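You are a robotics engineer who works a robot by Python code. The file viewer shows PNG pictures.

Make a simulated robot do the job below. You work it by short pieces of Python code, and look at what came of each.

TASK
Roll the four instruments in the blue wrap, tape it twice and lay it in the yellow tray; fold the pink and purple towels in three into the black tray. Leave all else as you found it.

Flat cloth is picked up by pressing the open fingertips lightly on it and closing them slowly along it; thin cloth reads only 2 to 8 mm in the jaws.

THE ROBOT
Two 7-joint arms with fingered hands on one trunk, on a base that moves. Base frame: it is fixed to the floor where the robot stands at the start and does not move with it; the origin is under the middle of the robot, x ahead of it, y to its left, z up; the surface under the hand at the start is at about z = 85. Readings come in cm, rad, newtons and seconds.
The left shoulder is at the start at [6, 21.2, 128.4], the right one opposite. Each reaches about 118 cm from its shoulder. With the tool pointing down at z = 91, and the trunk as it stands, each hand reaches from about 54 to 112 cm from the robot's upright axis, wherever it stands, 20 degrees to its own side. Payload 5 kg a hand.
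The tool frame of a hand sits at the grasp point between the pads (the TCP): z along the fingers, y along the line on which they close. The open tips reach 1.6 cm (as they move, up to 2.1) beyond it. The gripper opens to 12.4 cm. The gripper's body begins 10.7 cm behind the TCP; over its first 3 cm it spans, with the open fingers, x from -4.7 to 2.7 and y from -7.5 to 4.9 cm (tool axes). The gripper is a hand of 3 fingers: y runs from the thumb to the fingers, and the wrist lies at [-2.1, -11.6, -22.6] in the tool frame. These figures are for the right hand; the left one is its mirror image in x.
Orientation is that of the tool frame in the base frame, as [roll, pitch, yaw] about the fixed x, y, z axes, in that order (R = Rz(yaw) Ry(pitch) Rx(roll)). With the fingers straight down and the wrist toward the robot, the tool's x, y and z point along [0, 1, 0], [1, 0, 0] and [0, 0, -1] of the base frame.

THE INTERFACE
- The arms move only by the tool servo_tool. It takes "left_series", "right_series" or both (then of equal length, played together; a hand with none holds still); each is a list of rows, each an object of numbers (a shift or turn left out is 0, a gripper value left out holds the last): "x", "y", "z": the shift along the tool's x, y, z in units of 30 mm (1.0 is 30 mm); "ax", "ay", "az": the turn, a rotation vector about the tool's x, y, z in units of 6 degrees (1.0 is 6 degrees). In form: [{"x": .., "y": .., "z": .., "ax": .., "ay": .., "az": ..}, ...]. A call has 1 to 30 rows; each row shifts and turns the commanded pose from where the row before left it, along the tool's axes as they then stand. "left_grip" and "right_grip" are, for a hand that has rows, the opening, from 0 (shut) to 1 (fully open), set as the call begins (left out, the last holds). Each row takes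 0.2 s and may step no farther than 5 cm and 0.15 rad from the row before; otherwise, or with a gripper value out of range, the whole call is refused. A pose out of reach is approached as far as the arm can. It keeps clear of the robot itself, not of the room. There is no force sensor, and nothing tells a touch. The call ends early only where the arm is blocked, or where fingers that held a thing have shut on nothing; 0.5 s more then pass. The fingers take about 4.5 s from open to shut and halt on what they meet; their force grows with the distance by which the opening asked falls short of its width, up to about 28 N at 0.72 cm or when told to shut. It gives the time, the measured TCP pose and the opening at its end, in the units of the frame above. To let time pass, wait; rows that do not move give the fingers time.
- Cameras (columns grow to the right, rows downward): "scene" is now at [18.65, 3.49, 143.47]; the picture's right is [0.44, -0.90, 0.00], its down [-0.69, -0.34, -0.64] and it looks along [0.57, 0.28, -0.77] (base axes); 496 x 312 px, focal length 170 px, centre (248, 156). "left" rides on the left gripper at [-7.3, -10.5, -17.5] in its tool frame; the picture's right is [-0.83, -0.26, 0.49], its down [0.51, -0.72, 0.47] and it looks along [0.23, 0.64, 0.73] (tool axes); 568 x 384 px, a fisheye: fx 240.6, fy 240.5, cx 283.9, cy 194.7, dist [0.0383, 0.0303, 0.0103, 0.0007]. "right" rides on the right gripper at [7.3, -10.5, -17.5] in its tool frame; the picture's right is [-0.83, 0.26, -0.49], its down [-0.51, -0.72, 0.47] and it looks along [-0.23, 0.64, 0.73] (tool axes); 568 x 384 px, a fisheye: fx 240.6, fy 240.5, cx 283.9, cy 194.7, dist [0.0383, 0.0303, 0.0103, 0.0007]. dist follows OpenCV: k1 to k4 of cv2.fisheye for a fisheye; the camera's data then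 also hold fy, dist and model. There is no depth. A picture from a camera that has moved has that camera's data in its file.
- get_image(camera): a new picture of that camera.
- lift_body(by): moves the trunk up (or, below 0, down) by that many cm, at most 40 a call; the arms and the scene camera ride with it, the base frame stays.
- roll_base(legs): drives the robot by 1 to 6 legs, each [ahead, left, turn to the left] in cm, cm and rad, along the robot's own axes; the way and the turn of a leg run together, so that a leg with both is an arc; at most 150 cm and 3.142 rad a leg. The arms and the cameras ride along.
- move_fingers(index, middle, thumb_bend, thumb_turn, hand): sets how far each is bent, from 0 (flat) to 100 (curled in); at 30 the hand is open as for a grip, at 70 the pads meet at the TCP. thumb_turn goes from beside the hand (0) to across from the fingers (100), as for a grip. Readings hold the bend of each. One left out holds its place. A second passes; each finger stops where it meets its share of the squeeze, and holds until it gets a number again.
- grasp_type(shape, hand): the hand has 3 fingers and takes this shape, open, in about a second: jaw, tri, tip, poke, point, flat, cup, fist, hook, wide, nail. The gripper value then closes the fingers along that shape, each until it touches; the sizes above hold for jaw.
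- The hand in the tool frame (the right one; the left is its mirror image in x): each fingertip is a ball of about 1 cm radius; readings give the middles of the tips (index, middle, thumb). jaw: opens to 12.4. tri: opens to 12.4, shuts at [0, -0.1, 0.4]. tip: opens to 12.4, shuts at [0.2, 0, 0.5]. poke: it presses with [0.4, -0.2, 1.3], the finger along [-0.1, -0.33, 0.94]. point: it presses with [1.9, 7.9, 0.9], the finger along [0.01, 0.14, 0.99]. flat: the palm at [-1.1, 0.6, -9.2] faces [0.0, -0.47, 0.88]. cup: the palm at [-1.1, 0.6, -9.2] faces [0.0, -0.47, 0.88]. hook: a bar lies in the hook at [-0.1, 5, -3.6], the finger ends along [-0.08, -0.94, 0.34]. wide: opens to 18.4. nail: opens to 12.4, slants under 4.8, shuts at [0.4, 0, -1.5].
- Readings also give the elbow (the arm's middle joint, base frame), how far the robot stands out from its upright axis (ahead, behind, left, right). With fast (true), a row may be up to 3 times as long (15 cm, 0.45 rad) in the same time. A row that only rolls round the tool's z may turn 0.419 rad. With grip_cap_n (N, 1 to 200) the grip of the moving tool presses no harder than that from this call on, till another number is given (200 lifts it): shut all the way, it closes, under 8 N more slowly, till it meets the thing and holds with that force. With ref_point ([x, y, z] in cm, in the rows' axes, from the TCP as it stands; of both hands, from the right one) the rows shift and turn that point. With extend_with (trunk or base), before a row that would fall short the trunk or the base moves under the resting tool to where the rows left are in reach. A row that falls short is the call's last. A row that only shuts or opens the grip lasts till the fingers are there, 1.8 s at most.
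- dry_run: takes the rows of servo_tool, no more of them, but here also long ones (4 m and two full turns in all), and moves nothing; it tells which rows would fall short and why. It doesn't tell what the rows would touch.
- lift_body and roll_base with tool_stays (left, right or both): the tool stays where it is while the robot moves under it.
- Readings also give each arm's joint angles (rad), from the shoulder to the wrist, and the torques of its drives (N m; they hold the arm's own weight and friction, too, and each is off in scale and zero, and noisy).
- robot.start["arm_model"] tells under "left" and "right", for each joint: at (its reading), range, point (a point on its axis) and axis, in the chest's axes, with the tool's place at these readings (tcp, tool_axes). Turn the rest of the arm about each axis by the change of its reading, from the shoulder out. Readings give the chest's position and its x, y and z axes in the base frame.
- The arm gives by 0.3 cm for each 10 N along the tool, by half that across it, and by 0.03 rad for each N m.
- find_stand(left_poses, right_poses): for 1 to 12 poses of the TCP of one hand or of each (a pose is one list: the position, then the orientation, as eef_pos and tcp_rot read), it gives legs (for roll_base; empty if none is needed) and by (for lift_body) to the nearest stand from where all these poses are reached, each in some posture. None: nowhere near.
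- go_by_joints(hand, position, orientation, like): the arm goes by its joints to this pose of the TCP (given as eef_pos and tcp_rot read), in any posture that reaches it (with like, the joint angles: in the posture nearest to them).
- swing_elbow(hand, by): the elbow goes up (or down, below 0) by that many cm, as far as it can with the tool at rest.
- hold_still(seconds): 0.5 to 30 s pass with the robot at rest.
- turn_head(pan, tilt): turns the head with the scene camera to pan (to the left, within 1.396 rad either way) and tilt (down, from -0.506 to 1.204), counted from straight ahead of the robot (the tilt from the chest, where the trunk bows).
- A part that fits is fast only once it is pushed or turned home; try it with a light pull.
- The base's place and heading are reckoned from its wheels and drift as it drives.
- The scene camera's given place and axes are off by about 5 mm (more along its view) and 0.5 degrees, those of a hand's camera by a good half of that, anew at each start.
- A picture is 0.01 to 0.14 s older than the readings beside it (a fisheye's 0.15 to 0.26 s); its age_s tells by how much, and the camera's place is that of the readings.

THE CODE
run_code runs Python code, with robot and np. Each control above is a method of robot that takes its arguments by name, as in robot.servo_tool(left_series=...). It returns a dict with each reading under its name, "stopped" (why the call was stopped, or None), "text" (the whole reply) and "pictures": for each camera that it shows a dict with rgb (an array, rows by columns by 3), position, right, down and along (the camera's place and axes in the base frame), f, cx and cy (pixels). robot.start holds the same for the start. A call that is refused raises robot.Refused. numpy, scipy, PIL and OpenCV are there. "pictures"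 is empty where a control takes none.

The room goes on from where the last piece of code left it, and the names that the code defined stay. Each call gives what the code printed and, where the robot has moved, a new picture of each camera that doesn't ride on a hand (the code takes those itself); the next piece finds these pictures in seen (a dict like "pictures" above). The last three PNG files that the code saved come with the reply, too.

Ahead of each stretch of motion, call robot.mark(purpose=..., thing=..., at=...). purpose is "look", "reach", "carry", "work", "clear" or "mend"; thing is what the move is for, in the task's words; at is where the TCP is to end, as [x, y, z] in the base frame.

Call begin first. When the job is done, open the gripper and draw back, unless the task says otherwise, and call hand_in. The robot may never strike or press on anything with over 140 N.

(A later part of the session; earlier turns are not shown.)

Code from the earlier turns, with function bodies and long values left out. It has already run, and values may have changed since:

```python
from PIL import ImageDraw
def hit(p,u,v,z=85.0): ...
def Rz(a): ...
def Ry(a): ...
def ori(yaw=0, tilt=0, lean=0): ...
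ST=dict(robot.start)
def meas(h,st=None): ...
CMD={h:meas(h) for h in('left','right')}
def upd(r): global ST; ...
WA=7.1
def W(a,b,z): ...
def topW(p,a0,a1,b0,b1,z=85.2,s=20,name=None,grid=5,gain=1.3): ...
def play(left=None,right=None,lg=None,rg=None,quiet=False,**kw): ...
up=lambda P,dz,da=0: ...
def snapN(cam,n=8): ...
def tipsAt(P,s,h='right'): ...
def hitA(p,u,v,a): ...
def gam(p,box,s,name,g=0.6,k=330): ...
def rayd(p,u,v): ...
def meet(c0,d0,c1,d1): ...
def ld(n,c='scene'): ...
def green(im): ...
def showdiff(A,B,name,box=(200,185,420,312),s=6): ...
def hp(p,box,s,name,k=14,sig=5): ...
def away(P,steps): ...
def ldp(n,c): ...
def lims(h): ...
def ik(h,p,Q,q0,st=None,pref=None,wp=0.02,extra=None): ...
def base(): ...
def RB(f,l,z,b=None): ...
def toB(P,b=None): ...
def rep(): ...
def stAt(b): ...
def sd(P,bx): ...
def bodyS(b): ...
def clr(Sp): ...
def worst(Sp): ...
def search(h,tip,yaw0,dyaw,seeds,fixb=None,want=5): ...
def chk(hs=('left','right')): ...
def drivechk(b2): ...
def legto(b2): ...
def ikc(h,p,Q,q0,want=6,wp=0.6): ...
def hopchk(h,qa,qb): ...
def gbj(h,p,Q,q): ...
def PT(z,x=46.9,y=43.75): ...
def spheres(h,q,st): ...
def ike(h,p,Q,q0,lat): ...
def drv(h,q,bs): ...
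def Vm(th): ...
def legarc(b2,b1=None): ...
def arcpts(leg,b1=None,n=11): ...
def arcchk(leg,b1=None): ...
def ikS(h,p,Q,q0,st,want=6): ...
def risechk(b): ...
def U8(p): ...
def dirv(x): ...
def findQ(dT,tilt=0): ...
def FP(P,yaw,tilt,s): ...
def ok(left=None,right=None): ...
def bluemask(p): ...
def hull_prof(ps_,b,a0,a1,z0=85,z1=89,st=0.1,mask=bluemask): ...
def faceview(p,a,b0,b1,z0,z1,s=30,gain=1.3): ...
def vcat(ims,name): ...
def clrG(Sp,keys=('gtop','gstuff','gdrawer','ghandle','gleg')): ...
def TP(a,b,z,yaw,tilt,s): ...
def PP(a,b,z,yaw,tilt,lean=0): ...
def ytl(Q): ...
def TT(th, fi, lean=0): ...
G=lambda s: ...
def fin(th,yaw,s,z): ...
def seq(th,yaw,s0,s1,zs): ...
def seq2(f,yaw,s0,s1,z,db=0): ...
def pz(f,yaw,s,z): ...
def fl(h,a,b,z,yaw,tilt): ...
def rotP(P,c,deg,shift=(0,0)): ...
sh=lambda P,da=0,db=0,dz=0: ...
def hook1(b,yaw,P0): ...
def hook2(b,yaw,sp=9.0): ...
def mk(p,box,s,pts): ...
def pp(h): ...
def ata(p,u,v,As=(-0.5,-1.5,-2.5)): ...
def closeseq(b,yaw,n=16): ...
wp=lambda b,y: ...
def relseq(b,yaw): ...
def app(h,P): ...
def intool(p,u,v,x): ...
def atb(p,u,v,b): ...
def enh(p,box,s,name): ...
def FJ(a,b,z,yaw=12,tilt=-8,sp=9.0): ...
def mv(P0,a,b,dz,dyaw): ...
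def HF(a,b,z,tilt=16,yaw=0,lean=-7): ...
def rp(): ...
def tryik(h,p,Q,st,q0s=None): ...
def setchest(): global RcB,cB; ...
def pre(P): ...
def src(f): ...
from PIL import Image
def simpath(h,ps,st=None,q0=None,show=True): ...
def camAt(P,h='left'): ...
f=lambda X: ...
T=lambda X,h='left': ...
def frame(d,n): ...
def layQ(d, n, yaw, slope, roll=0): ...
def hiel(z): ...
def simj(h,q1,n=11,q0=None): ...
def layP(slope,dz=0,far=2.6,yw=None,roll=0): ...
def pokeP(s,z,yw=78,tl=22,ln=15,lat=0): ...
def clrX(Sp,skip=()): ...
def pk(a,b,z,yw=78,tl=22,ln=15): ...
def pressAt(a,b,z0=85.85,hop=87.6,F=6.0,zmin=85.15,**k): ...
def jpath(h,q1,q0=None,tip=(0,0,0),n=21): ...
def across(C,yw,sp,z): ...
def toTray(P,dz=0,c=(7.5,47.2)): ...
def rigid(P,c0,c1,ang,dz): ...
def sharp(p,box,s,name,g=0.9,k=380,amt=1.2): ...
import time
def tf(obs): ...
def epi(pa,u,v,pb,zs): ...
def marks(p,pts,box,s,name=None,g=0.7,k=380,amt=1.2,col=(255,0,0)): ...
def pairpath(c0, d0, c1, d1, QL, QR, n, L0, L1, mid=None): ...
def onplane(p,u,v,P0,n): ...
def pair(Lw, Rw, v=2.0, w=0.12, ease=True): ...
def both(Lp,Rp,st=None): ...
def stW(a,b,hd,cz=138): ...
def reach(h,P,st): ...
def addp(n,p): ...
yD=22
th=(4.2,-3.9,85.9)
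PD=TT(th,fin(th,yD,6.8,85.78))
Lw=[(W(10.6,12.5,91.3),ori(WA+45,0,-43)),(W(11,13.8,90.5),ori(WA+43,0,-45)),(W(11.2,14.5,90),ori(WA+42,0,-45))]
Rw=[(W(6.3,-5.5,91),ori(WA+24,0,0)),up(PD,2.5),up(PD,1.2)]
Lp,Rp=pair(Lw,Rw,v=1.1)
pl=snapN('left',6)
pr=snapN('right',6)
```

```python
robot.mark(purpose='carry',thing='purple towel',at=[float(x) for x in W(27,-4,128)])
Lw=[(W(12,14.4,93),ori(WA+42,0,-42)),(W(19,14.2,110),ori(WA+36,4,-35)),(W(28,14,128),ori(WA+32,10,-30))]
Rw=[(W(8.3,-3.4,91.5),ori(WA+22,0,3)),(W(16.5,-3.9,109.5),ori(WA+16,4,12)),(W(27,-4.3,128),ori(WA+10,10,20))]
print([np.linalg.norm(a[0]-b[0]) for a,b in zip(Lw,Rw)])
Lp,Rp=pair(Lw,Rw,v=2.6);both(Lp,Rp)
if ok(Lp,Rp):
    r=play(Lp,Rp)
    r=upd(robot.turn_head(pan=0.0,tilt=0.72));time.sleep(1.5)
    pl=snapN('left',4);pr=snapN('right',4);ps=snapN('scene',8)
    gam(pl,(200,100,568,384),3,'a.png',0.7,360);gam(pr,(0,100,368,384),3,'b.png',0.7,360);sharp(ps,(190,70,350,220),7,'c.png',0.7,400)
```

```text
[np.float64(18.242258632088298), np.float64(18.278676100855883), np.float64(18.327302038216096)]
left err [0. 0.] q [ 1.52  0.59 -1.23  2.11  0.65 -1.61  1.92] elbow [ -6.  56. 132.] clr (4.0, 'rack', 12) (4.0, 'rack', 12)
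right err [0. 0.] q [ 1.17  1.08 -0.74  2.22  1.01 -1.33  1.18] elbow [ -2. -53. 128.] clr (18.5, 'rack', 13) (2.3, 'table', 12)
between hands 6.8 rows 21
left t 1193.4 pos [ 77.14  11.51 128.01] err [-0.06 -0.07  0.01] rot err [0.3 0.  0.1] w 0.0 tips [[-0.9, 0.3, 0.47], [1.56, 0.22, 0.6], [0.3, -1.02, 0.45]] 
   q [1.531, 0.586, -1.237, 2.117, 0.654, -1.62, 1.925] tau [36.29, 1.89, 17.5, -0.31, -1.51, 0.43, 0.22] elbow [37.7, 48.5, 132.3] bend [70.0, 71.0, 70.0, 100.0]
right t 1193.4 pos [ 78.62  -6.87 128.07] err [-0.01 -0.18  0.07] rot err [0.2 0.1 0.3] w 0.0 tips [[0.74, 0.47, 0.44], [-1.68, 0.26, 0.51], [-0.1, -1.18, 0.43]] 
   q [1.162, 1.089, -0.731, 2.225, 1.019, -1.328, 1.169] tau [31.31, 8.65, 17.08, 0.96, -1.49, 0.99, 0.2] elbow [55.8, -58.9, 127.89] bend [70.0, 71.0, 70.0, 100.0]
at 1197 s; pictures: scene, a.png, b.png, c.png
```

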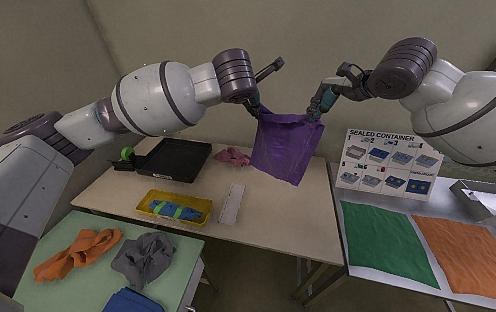

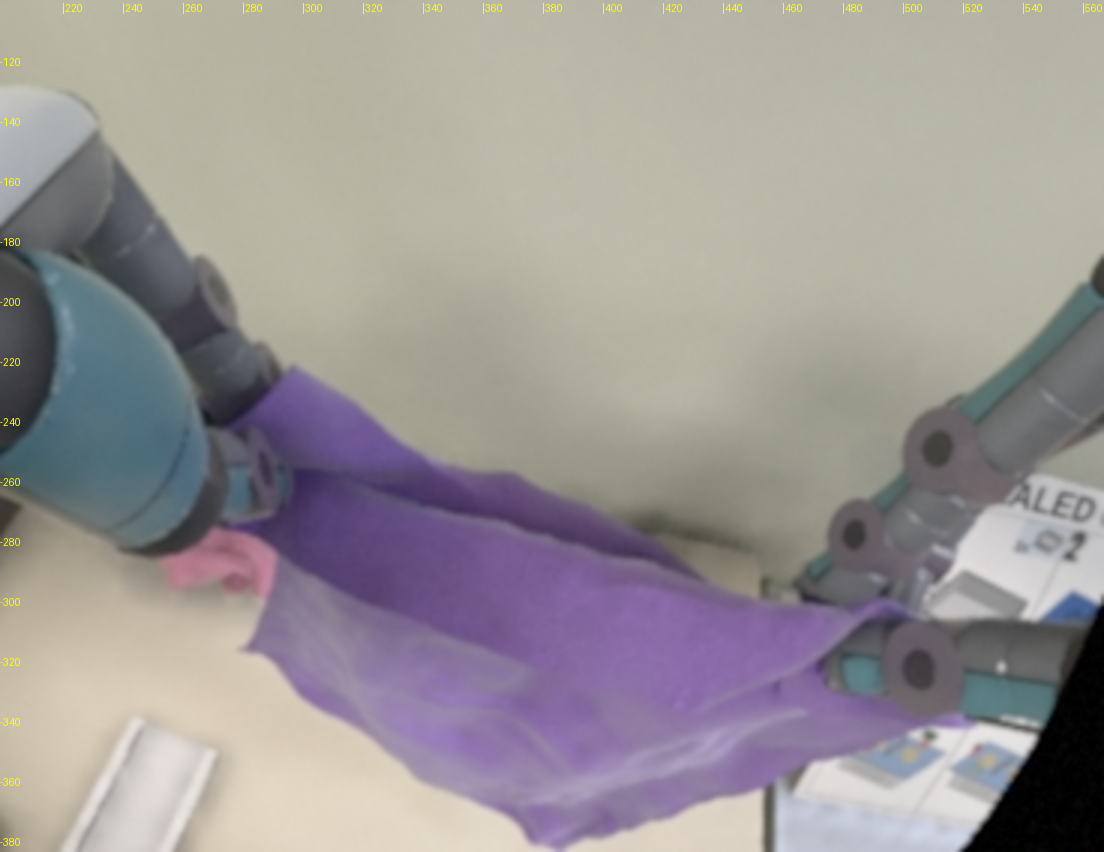

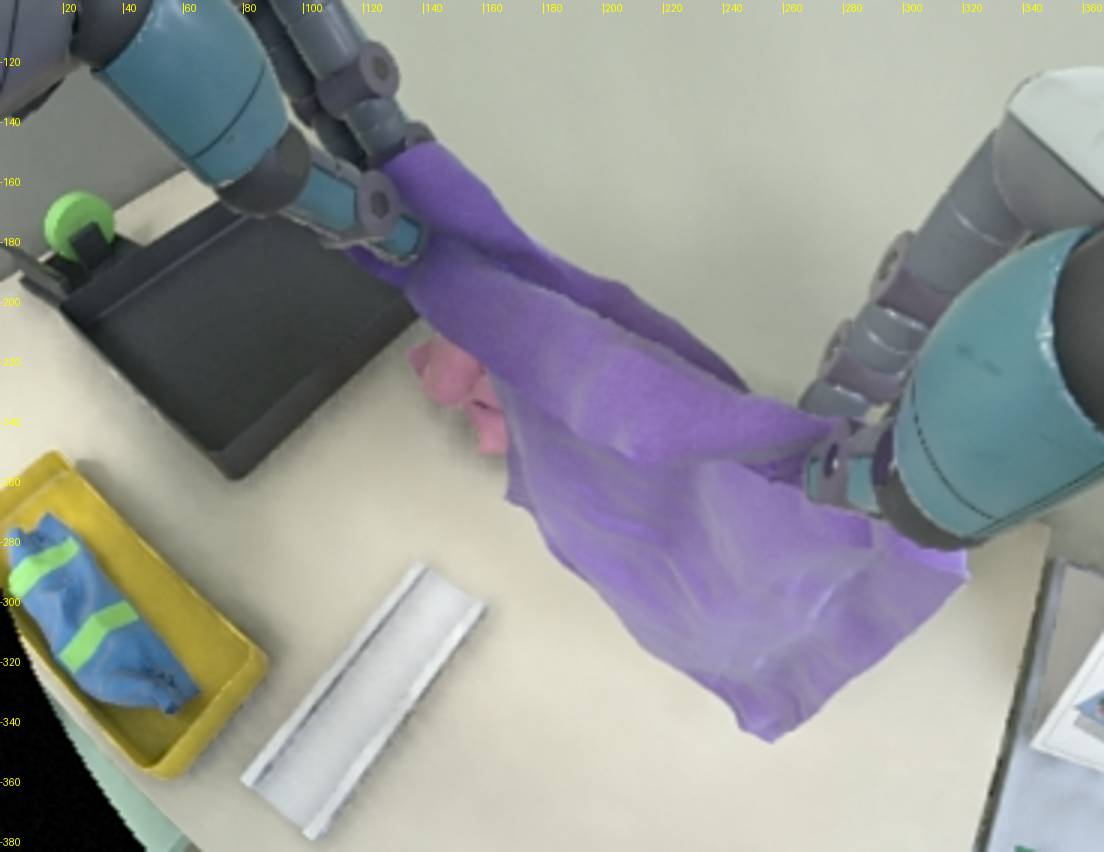

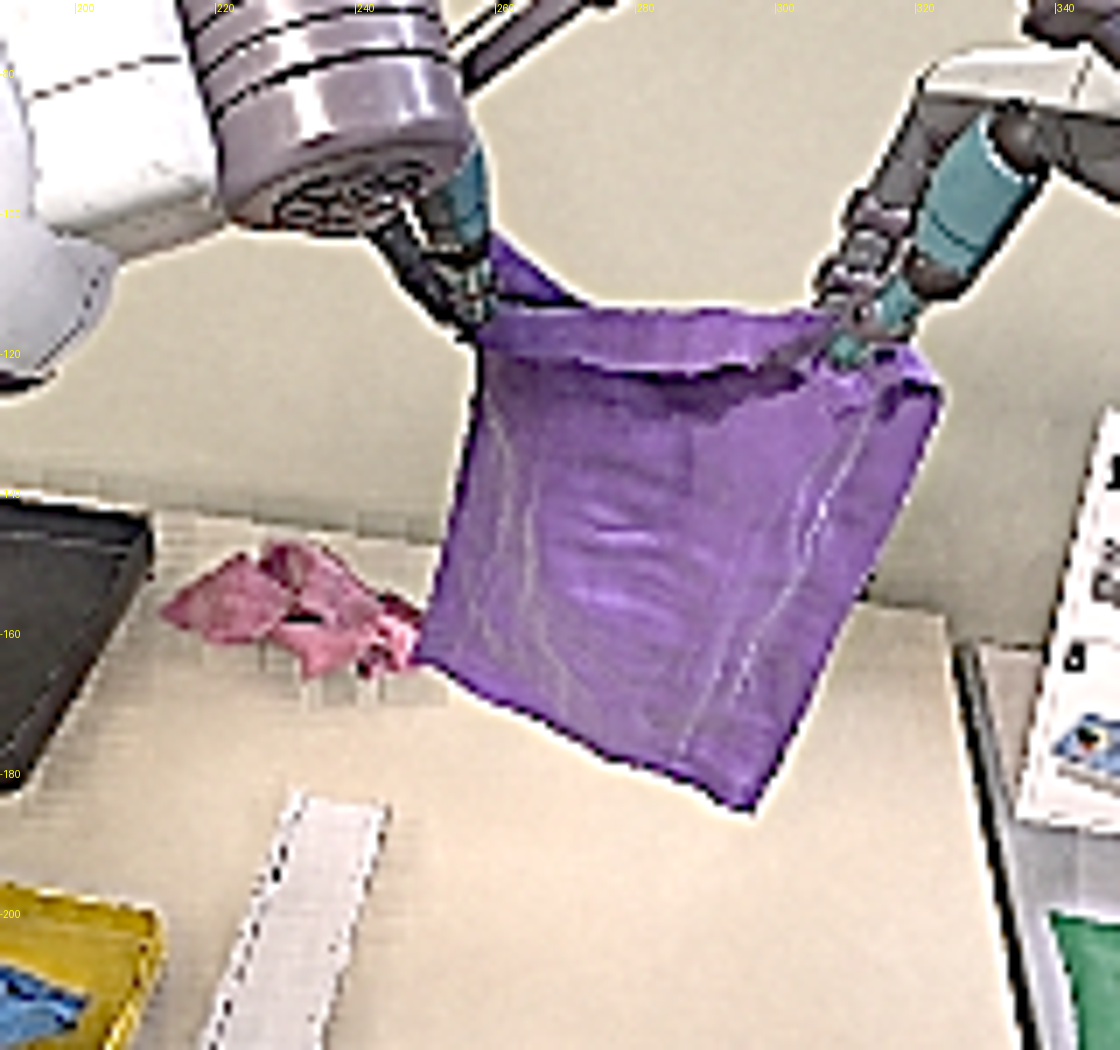

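```python
time.sleep(2)
pl=snapN('left',4);pr=snapN('right',4);ps=snapN('scene',8)
sharp(pl,(240,200,540,384),4,'a.png',0.7,380);sharp(pr,(100,130,340,360),4,'b.png',0.7,380);sharp(ps,(235,90,335,195),10,'c.png',0.7,400)
print(ST['time'])
```

```text
1194.8
at 1197 s; pictures: a.png, b.png, c.png
```

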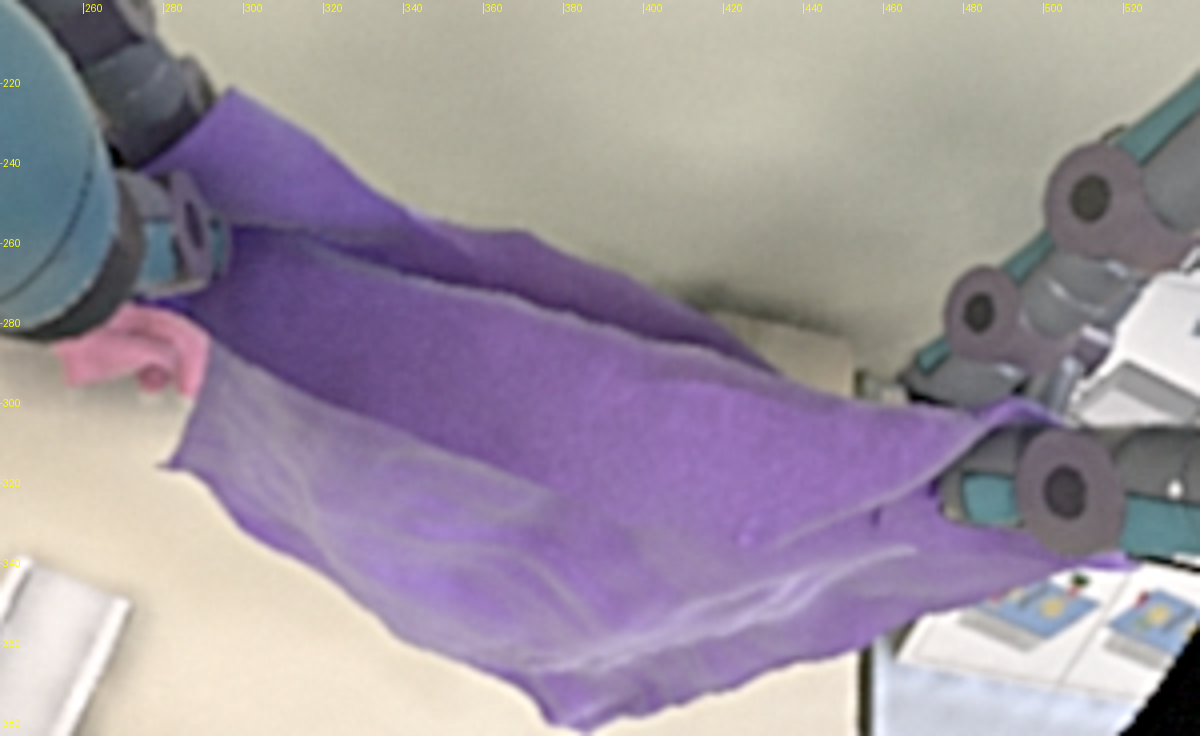

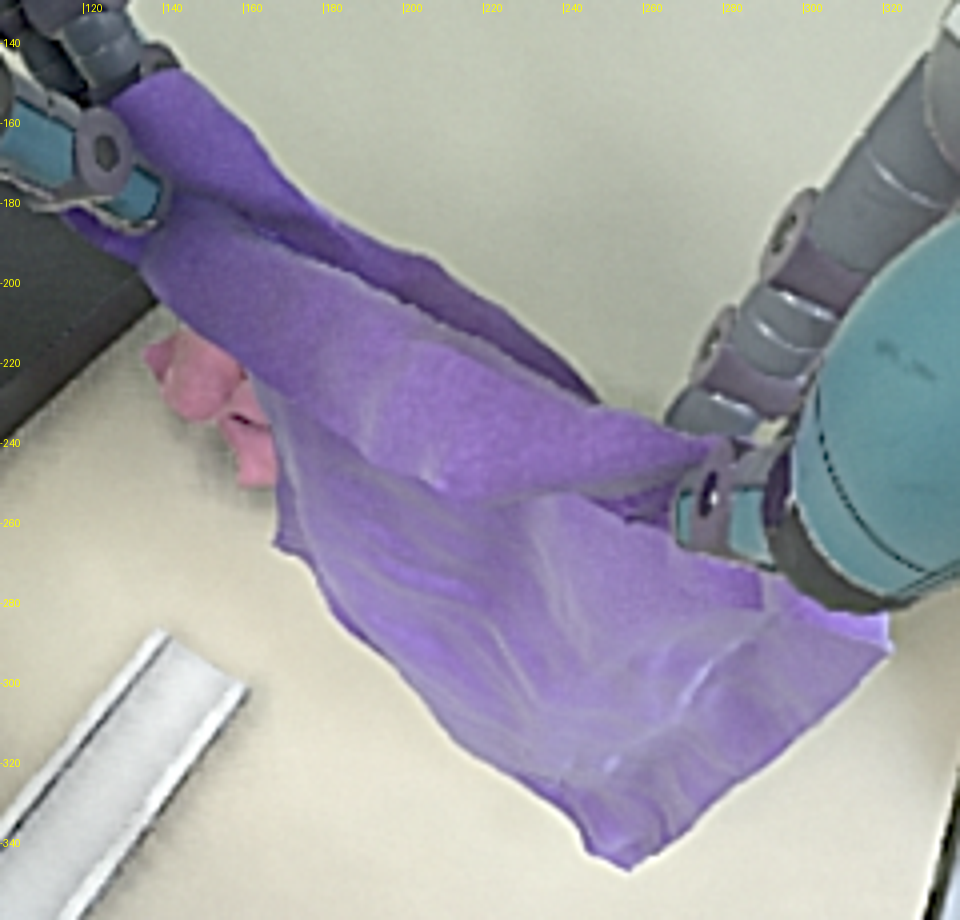

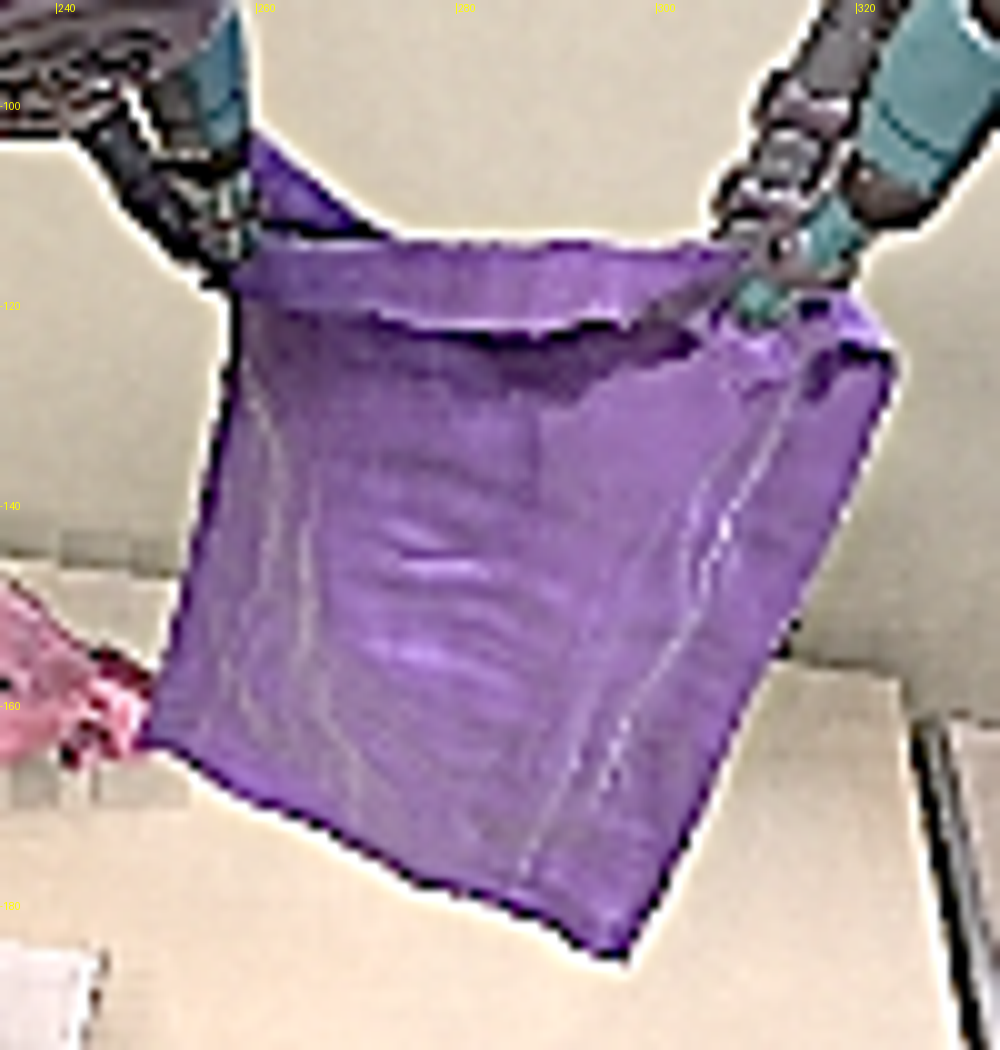

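```python
Bc=tf([(pl,279,315.5),(pr,167.5,265.5)]);tf([(pl,279,315.5),(ps,249.5,164.5)])
Ac=tf([(pl,386,382.5),(pr,257,346.5)]);tf([(pr,257,346.5),(ps,298,186)])
print(np.linalg.norm(Ac-Bc))
tf([(pl,297.5,221.5),(pr,144,146.5)]);tf([(pr,322,292),(ps,326,126)]);tf([(pr,215,254),(ps,290,124)]);tf([(pr,290,282),(ps,317,128)])
print(f(meas('left')[0]),f(meas('right')[0]))
```

```text
[31.79 18.05 97.59] [0.24 0.24] dist from right tcp 38.2
[32.19 17.83 97.11] [0.29 0.29] dist from right tcp 38.5
[26.74 -6.57 91.8 ] [0.11 0.11] dist from right tcp 36.3
[26.09 -6.37 94.09] [0.13 0.13] dist from right tcp 34.0
25.79908913120772
[ 27.82  12.41 131.4 ] [0.07 0.07] dist from right tcp 17.2
[ 24.48  -8.89 126.8 ] [0.17 0.17] dist from right tcp 5.2
[ 24.53   1.85 125.69] [0.69 0.69] dist from right tcp 7.2
[ 24.85  -6.25 125.56] [0.07 0.07] dist from right tcp 3.7
[ 27.95  13.93 128.  ] [ 26.95  -4.48 128.03]
at 1197 s; pictures: none, as the robot has not moved
```

```python
def rodsim(hang,wps,ell=1.9,mu=0.8,ds=1.0,th=0.35,v=12.0,x0=None):
    n=int(round(hang/ds))+1;ds=hang/(n-1);g=981.;dt=2.5e-4
    X=np.c_[np.full(n,wps[0][0]),wps[0][1]-np.arange(n)*ds];V=np.zeros_like(X)
    B=g*ell**3;ks=4e6;kc=2e6;snaps=[]
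    I,J=np.triu_indices(n,3)
    for k in range(len(wps)-1):
        a=np.array(wps[k],float);b=np.array(wps[k+1],float);N=int(max(np.linalg.norm(b-a)/v,0.3)/dt)
        for s in range(N):
            Fo=np.zeros_like(X);Fo[:,1]-=g
            d=X[1:]-X[:-1];l=np.linalg.norm(d,axis=1);u=d/l[:,None];dv=((V[1:]-V[:-1])*u).sum(1)
            t=(ks*(l-ds)+300*dv)[:,None]*u;Fo[:-1]+=t;Fo[1:]-=t
            c=X[2:]-2*X[1:-1]+X[:-2];c=c*B/ds**4;Fo[2:]-=c;Fo[:-2]-=c;Fo[1:-1]+=2*c
            pen=np.maximum(0,th/2-X[:,1]);Nn=kc*pen*0.2-np.where(pen>0,300*V[:,1],0);Nn=np.maximum(Nn,0);Fo[:,1]+=Nn;Fo[:,0]-=mu*Nn*np.tanh(V[:,0]/0.5)
            if s%20==0:
                dd=np.linalg.norm(X[I]-X[J],axis=1);m=dd<1.6;Ii,Jj=I[m],J[m]
            if len(Ii):
                e=X[Ii]-X[Jj];dd=np.linalg.norm(e,axis=1);p=np.maximum(0,0.75-dd);e/=dd[:,None];fn=2e4*p;tv=V[Ii]-V[Jj];tv-=(tv*e).sum(1)[:,None]*e
                ff=fn[:,None]*e-mu*fn[:,None]*np.tanh(tv/0.8);np.add.at(Fo,Ii,ff);np.add.at(Fo,Jj,-ff)
            V+=dt*(Fo-6*V);X=X+dt*V;X[0]=a+(b-a)*(s+1)/N;V[0]=0
        snaps.append(X.copy())
    return snaps
def showrod(S,name):
    I=Image.new('RGB',(900,700),'white');D=ImageDraw.Draw(I);s=17
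    for x in range(-20,21,5):D.line([(450+x*s,0),(450+x*s,700)],fill=(220,220,220));D.text((452+x*s,688),str(x),fill=0)
    for X,c in zip(S,['gray','blue','green','orange','red','purple','black','brown']):D.line([(450+p[0]*s,680-p[1]*s) for p in X],fill=c,width=2)
    I.save(name)
t0=time.time()
S=rodsim(36,[(0,37),(-1,35),(-13.5,23.3),(0.5,10.5),(-9.5,2.2),(-9.5,2.2)]);showrod(S,'a.png');print(time.time()-t0)
X=S[-1];print('tail',X[-1].round(1),'min',X[:,0].min().round(1),'max',X[:20,0].max().round(1),'h',X[3:,1].max().round(1))
```

```text
1.1363234519958496
tail [0.2 0.2] min -14.8 max -2.3 h 1.7
at 1197 s; pictures: a.png
```

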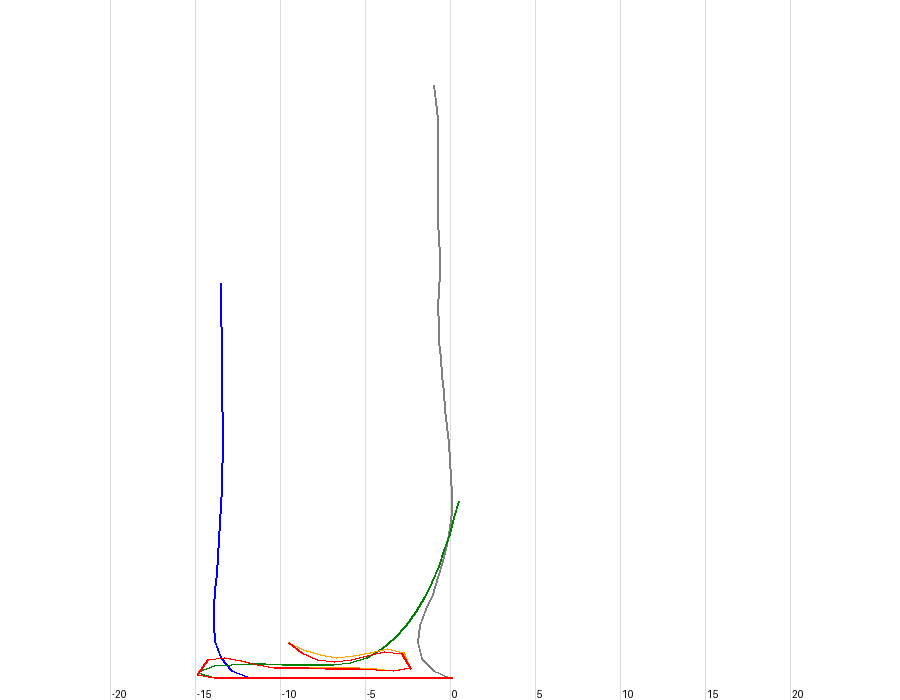

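```python
def evalZ(hang,wps,ell,mu=0.8):
    S=rodsim(hang,wps,ell=ell,mu=mu);X=S[-1];n=len(X)
    return dict(tail=X[-1,0].round(1),near=X[n//2:,0].min().round(1),far=X[:n//2,0].max().round(1),h=X[3:,1].max().round(1)),S
for wps in ([(0,37),(-1,35),(-11.7,25.2),(0.5,11.8),(-9.3,2.5),(-9.3,2.5)],[(0,37),(-1,35),(-11.7,25.0),(-0.3,11.3),(-9.3,2.5),(-9.3,2.5)],[(0,37),(-1,35),(-11.7,25.0),(0.5,11.5),(-4,8),(-9.3,3),(-9.3,2.5)]):
    for ell in(1.4,1.9,2.6):
        o,S=evalZ(36,wps,ell);print(wps[2:4],ell,o)
showrod(S,'a.png')
def stW(a,b,hd,cz=138):
    zs=[84.2,113,129,137.4,138.1];xs=[15.5,7.5,3.8,-1.2,-1.8];bw=[47.7,34.3,23,9,6.7]
    P=W(a,b,0);B=(P[0],P[1],np.radians(hd+WA))
    return {'chest position':RB(np.interp(cz,zs,xs),0,cz,B),'chest axes':(Rz(hd+WA)@Ry(np.interp(cz,zs,bw))).T},B
for (a,b,hd,cz) in [(-27,3,35,138),(-25,4,35,138),(-27,3,35,129),(-27,3,42,129),(-25,4,30,129)]:
    st,B=stW(a,b,hd,cz)
    o3=[reach('right',(W(aa,54,z),ori(WA+10,t,25)),st) for aa,z,t in((51,123,15),(51.5,97,15),(42,88,10),(27,89,0))]
    o4=[reach('left',(W(aa,72,z),ori(WA+70,t,0)),st) for aa,z,t in((51,123,15),(51.5,97,15),(42,88,0),(27,89,0))]
    print((a,b,hd,cz),'R',np.array(o3).tolist(),'L',np.array(o4).tolist())
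```

```text
[(-11.7, 25.2), (0.5, 11.8)] 1.4 {'tail': np.float64(0.1), 'near': np.float64(-13.9), 'far': np.float64(-1.4), 'h': np.float64(1.5)}
[(-11.7, 25.2), (0.5, 11.8)] 1.9 {'tail': np.float64(0.1), 'near': np.float64(-13.9), 'far': np.float64(-1.4), 'h': np.float64(1.8)}
[(-11.7, 25.2), (0.5, 11.8)] 2.6 {'tail': np.float64(0.2), 'near': np.float64(-13.4), 'far': np.float64(-1.5), 'h': np.float64(2.8)}
[(-11.7, 25.0), (-0.3, 11.3)] 1.4 {'tail': np.float64(0.0), 'near': np.float64(-14.0), 'far': np.float64(-1.4), 'h': np.float64(1.5)}
[(-11.7, 25.0), (-0.3, 11.3)] 1.9 {'tail': np.float64(0.1), 'near': np.float64(-13.9), 'far': np.float64(-1.4), 'h': np.float64(1.9)}
[(-11.7, 25.0), (-0.3, 11.3)] 2.6 {'tail': np.float64(0.2), 'near': np.float64(-13.8), 'far': np.float64(-1.9), 'h': np.float64(2.8)}
[(-11.7, 25.0), (0.5, 11.5)] 1.4 {'tail': np.float64(0.1), 'near': np.float64(-13.9), 'far': np.float64(-1.4), 'h': np.float64(1.5)}
[(-11.7, 25.0), (0.5, 11.5)] 1.9 {'tail': np.float64(0.1), 'near': np.float64(-13.8), 'far': np.float64(-1.4), 'h': np.float64(1.7)}
[(-11.7, 25.0), (0.5, 11.5)] 2.6 {'tail': np.float64(0.2), 'near': np.float64(-13.4), 'far': np.float64(-1.5), 'h': np.float64(2.8)}
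(-27, 3, 35, 138) R [[0.0, 1.4], [0.0, 1.23], [0.0, 1.31], [0.0, 1.58]] L [[0.0, 0.62], [0.6, 0.16], [0.0, 0.62], [0.0, 1.31]]
(-25, 4, 35, 138) R [[0.0, 1.47], [0.0, 1.31], [0.0, 1.38], [0.0, 1.63]] L [[0.0, 0.8], [0.0, 0.53], [0.0, 0.79], [0.0, 1.39]]
(-27, 3, 35, 129) R [[0.0, 1.55], [0.0, 1.52], [0.0, 1.61], [0.0, 1.83]] L [[0.0, 0.92], [0.0, 0.91], [0.0, 1.1], [0.0, 1.59]]
(-27, 3, 42, 129) R [[0.0, 1.64], [0.0, 1.6], [0.0, 1.69], [0.0, 1.9]] L [[0.0, 0.75], [0.0, 0.73], [0.0, 0.97], [0.0, 1.51]]
(-25, 4, 30, 129) R [[0.0, 1.56], [0.0, 1.52], [0.0, 1.61], [0.0, 1.82]] L [[0.0, 1.13], [0.0, 1.12], [0.0, 1.28], [0.0, 1.72]]
at 1197 s; pictures: a.png
```

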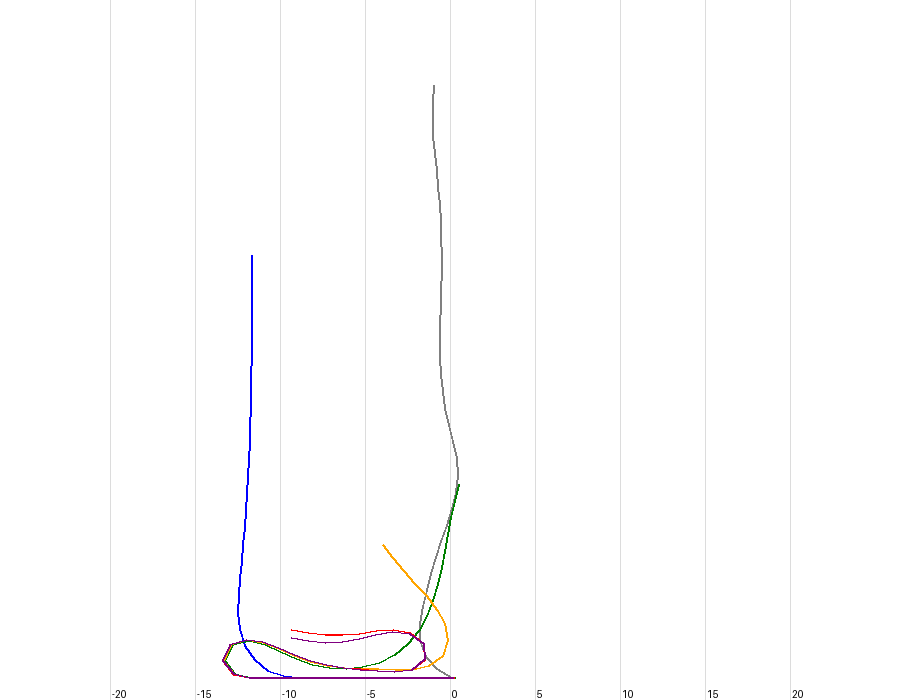

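```python
st,Bt=stW(-24,2.5,33,138)
for aa,z,t in((51,123,20),(51.5,97,25),(42,88,15)):print(reach('left',(W(aa,71.5,z),ori(WA+70,t,-8)),st),reach('right',(W(aa,53.3,z),ori(WA+5,t,25)),st))
leg=legarc(Bt);print(leg);setchest()
print(sorted([clrX(spheres(h,np.array(ST[h+'_joint angles']),stAt(b))[0])+(h,i) for i,b in enumerate(arcpts(leg)) for h in('left','right')])[:3])
robot.mark(purpose='carry',thing='purple towel',at=[float(x) for x in W(38,18,128)])
r=upd(robot.roll_base(legs=[leg]));print(r['stopped']);rep();print(f(np.array([base()[0],base()[1],0])),np.degrees(base()[2])-WA,f(CMD['left'][0]),f(CMD['right'][0]),ytl(CMD['left'][1]),ytl(CMD['right'][1]))
ps=snapN('scene',8);pl=snapN('left',4);pr=snapN('right',4)
gam(ps,(60,60,400,260),4,'a.png',0.6,360);gam(pr,(0,0,568,384),2,'b.png',0.6,360)
```

```text
(np.float64(0.0), np.float64(1.04)) (np.float64(0.0), np.float64(1.46))
(np.float64(0.0), np.float64(0.84)) (np.float64(0.0), np.float64(1.27))
(np.float64(0.0), np.float64(1.08)) (np.float64(0.0), np.float64(1.35))
[12.387726424455904, -6.021335754141542, 0.36560367630969776]
[(14.0, 'wall', 13, 'right', 10), (14.9, 'wall', 13, 'right', 9), (15.8, 'wall', 13, 'right', 8)]
None
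chest [ -2.   -0.  138.1] bow 6.9 out [70.0, 26.0, 53.0, 72.0] travel [-56.3, 0.1] base (27.39, -6.57, 0.701)
   left tcp [ 80.2  33.4 128. ] elbow [ 30.  54. 132.] q [1.531, 0.586, -1.237, 2.117, 0.653, -1.618, 1.925]
   right tcp [ 87.9  16.6 128.1] elbow [ 85. -40. 128.] q [1.161, 1.091, -0.731, 2.227, 1.018, -1.328, 1.171]
[-23.78   2.6    0.  ] 32.5643414386707 [ 33.81  35.24 128.02] [ 39.29  17.59 128.06] (np.float64(52.2), np.float64(10.3), np.float64(-29.9)) (np.float64(30.6), np.float64(10.0), np.float64(20.2))
at 1202 s; pictures: scene, a.png, b.png
```

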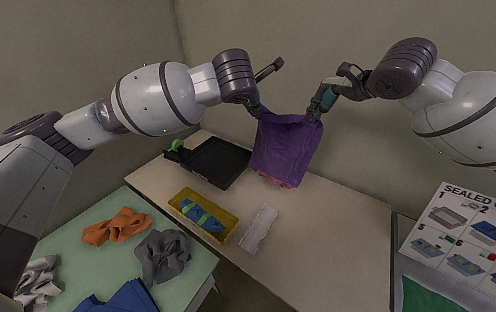

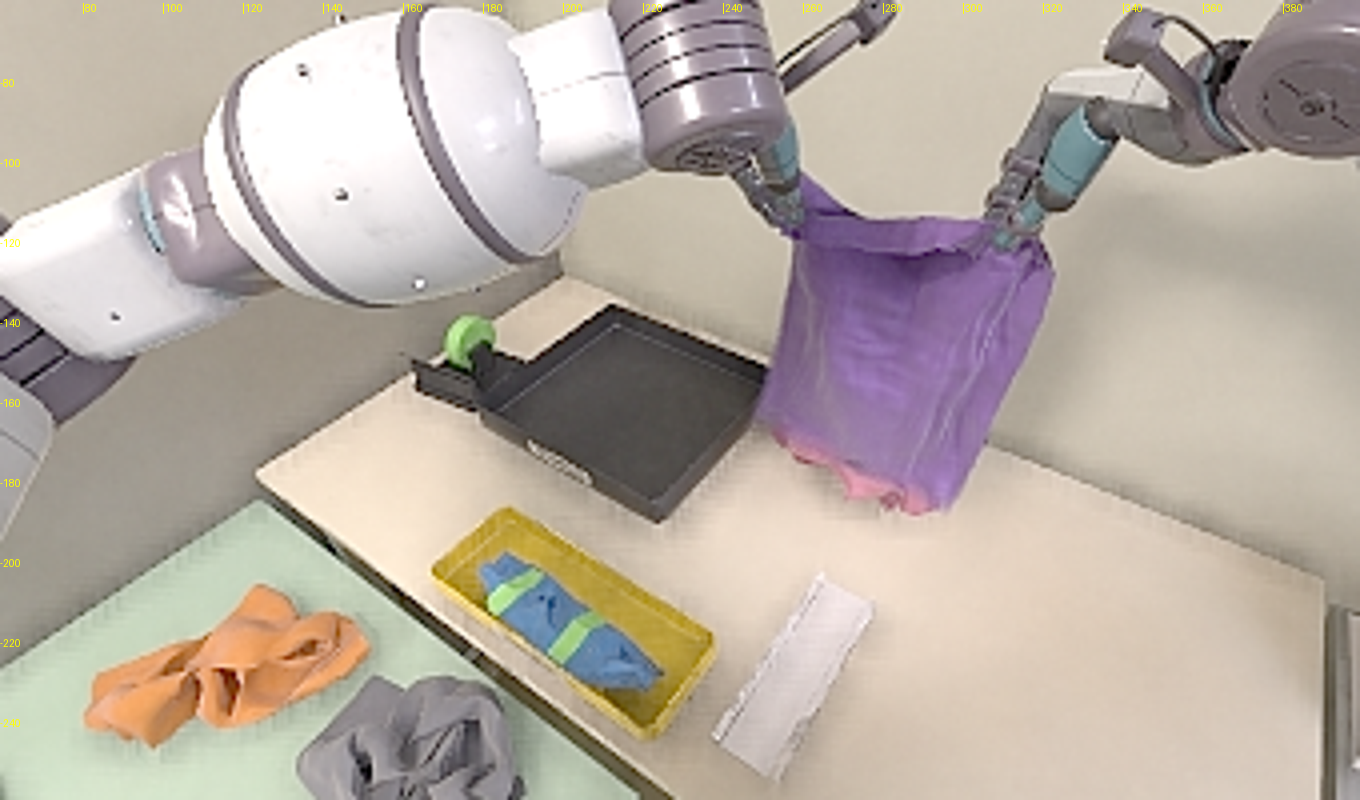

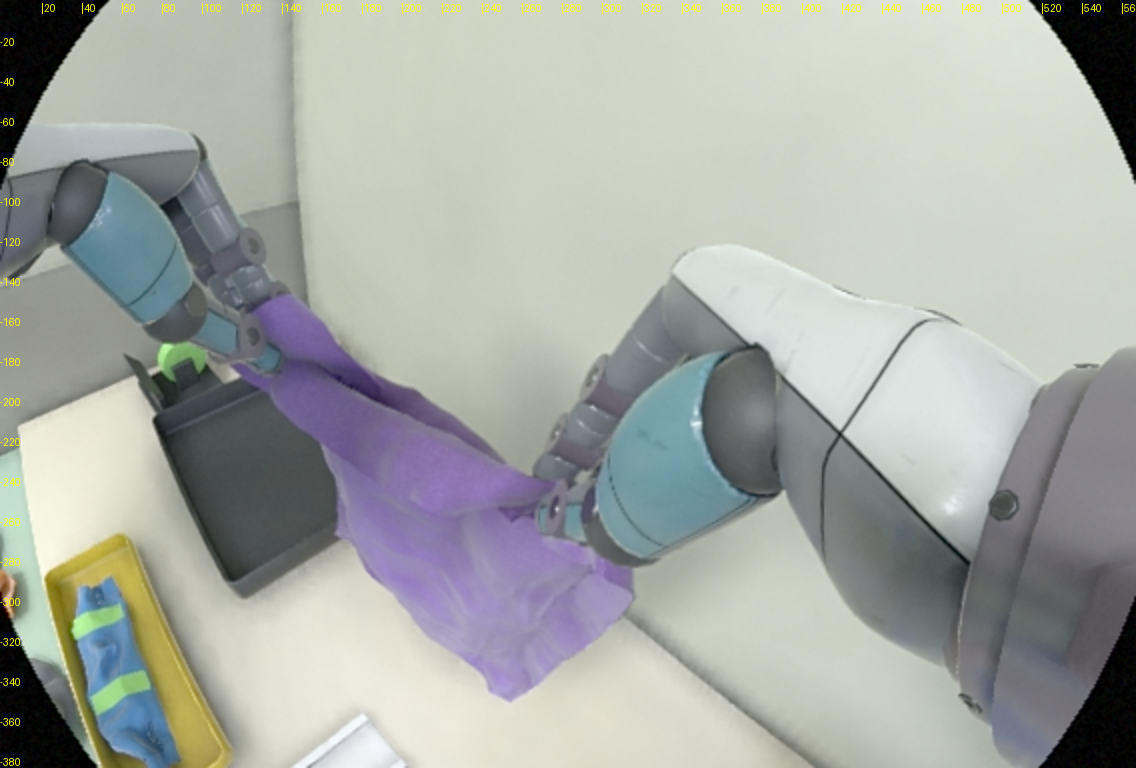

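```python
ps=snapN('scene',16);pr=snapN('right',10)
topW(U8(ps),-5,62,15,100,85.2,12,'a.png',gain=2.2)
sharp(ps,(155,125,265,200),11,'b.png',0.5,480,1.0)
sharp(pr,(50,170,190,310),7,'c.png',0.55,420,1.2)
```

```text
at 1202 s; pictures: a.png, b.png, c.png
```

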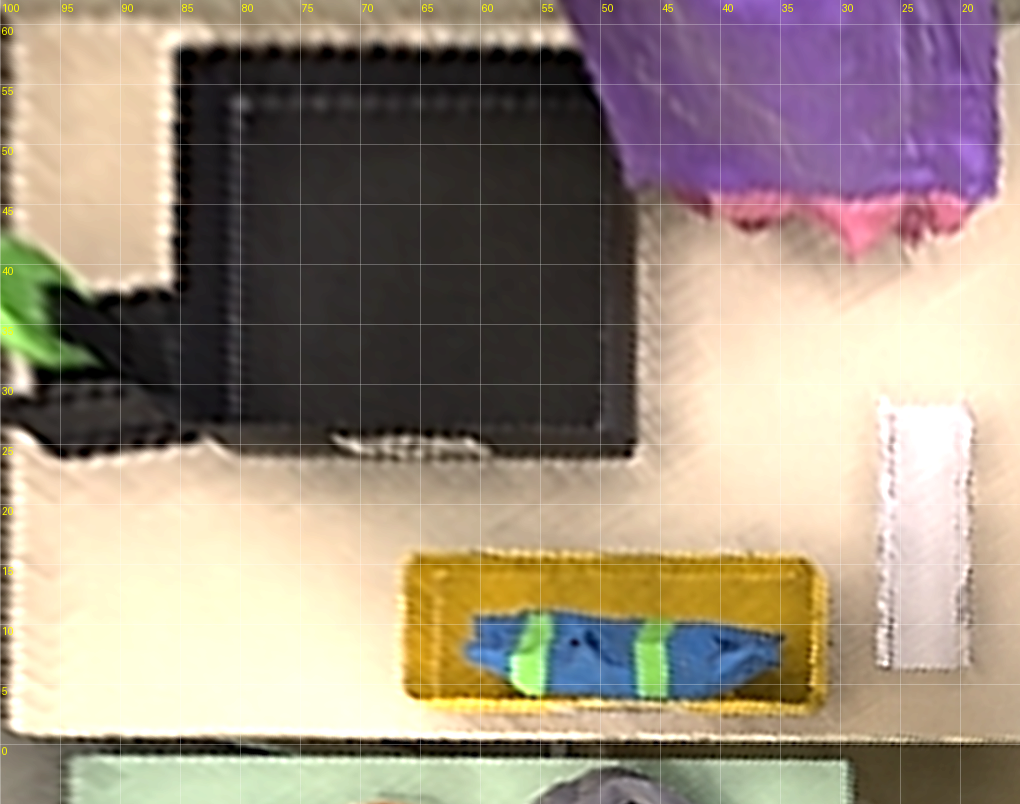

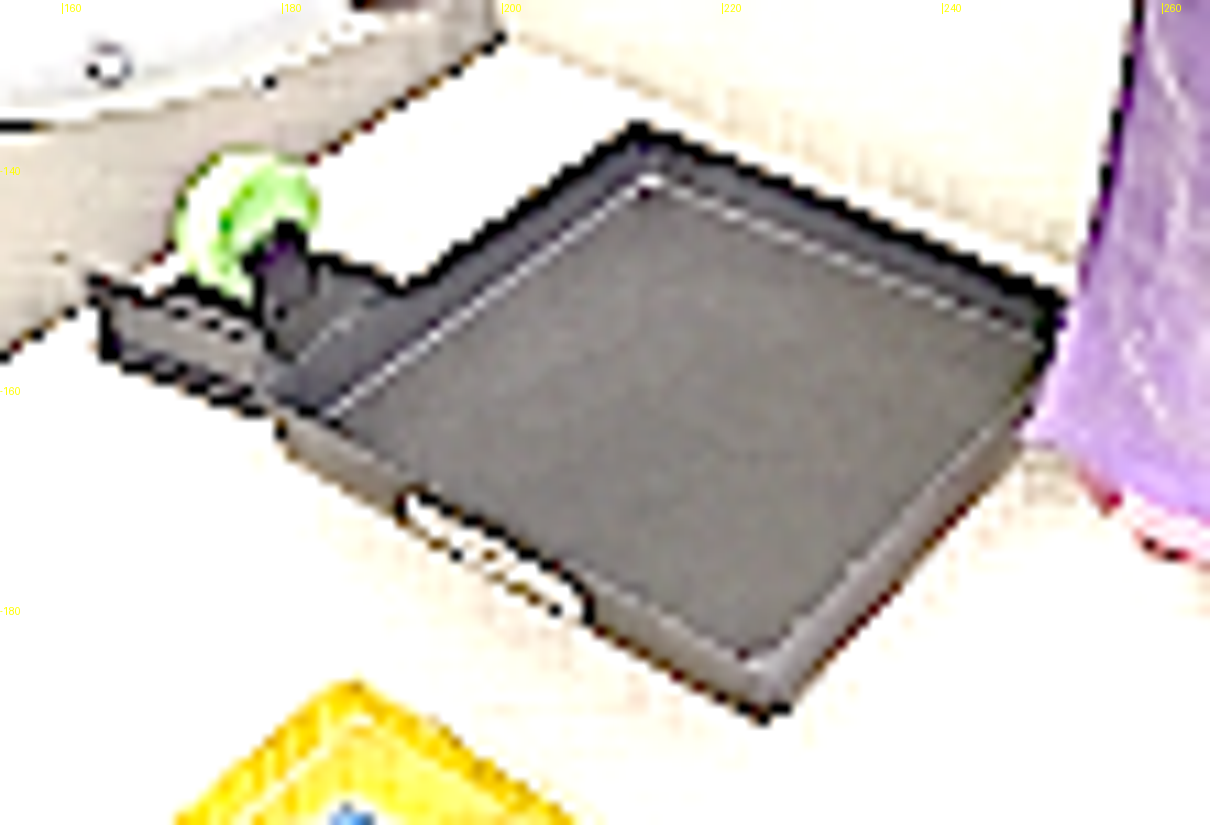

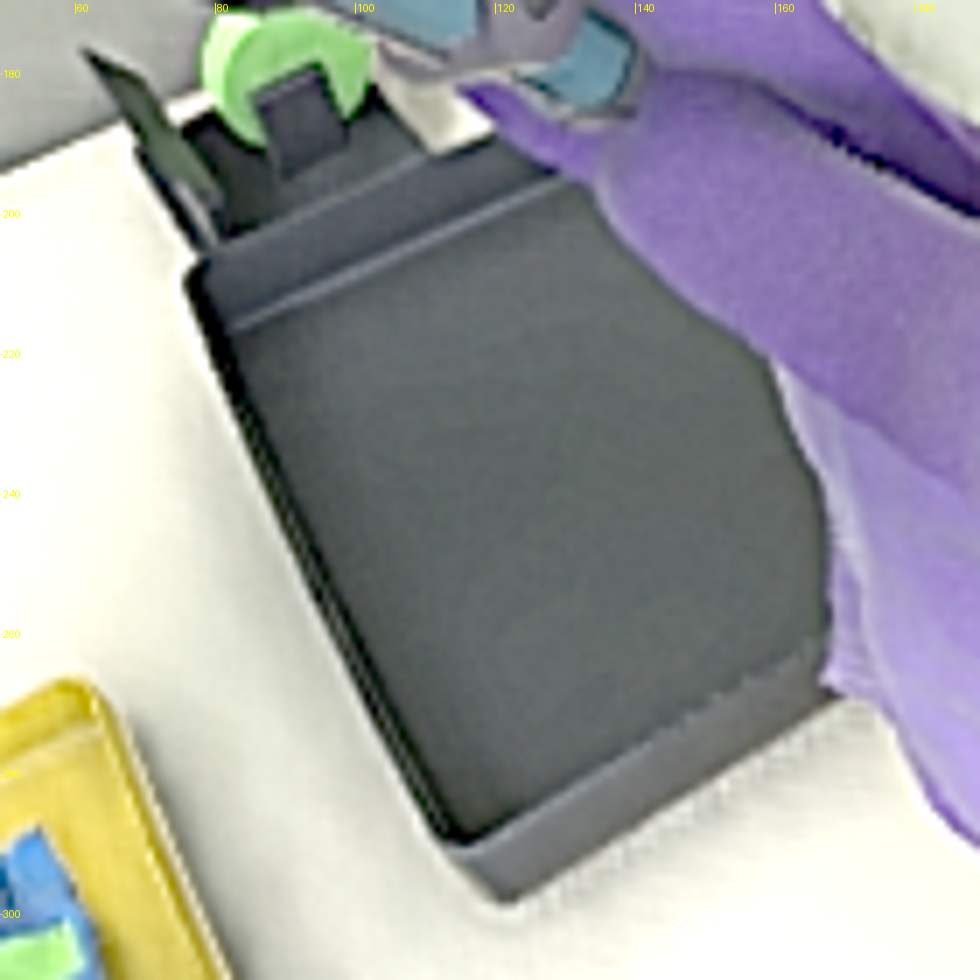

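```python
Lw=[(W(39,54,130),ori(WA+60,14,-20)),(W(48,72.3,127.5),ori(WA+72,18,-5))]
Rw=[(W(41.7,35.9,130.5),ori(WA+18,12,23)),(W(48,54,128),ori(WA+3,18,27))]
Lp,Rp=pair(Lw,Rw,v=2.6);both(Lp,Rp)
robot.mark(purpose='carry',thing='purple towel',at=[float(x) for x in Rw[-1][0]])
print(np.round([np.linalg.norm(a[0]-b[0]) for a,b in zip(Lp,Rp)],1))
good=ok(Lp,Rp);print(good)
```

```text
left err [0. 0.] q [ 1.7   0.4  -1.4   1.08  0.57 -1.45  1.4 ] elbow [ -5.  58. 139.] clr (6.7, 'wall', 18) (6.7, 'wall', 18)
right err [0. 0.] q [ 1.43  0.26 -1.08  1.49  0.28 -1.56  1.67] elbow [ 31.   2. 127.] clr (6.8, 'wall', 13) (6.8, 'wall', 13)
between hands -5.2 rows 18
[18.5 18.5 18.5 18.5 18.5 18.4 18.4 18.3 18.3 18.3 18.3 18.3 18.3 18.3
 18.3 18.3 18.3 18.3]
right hand would fall short: row 16, 17 (row 16: the arm would meet the other arm; short by 1.6 cm and 0.035 rad; the last pose is in reach with the trunk moved by -5.0 cm; with extend_with the robot looks for a place from which the rows are in reach)

False
at 1202 s; pictures: scene
```

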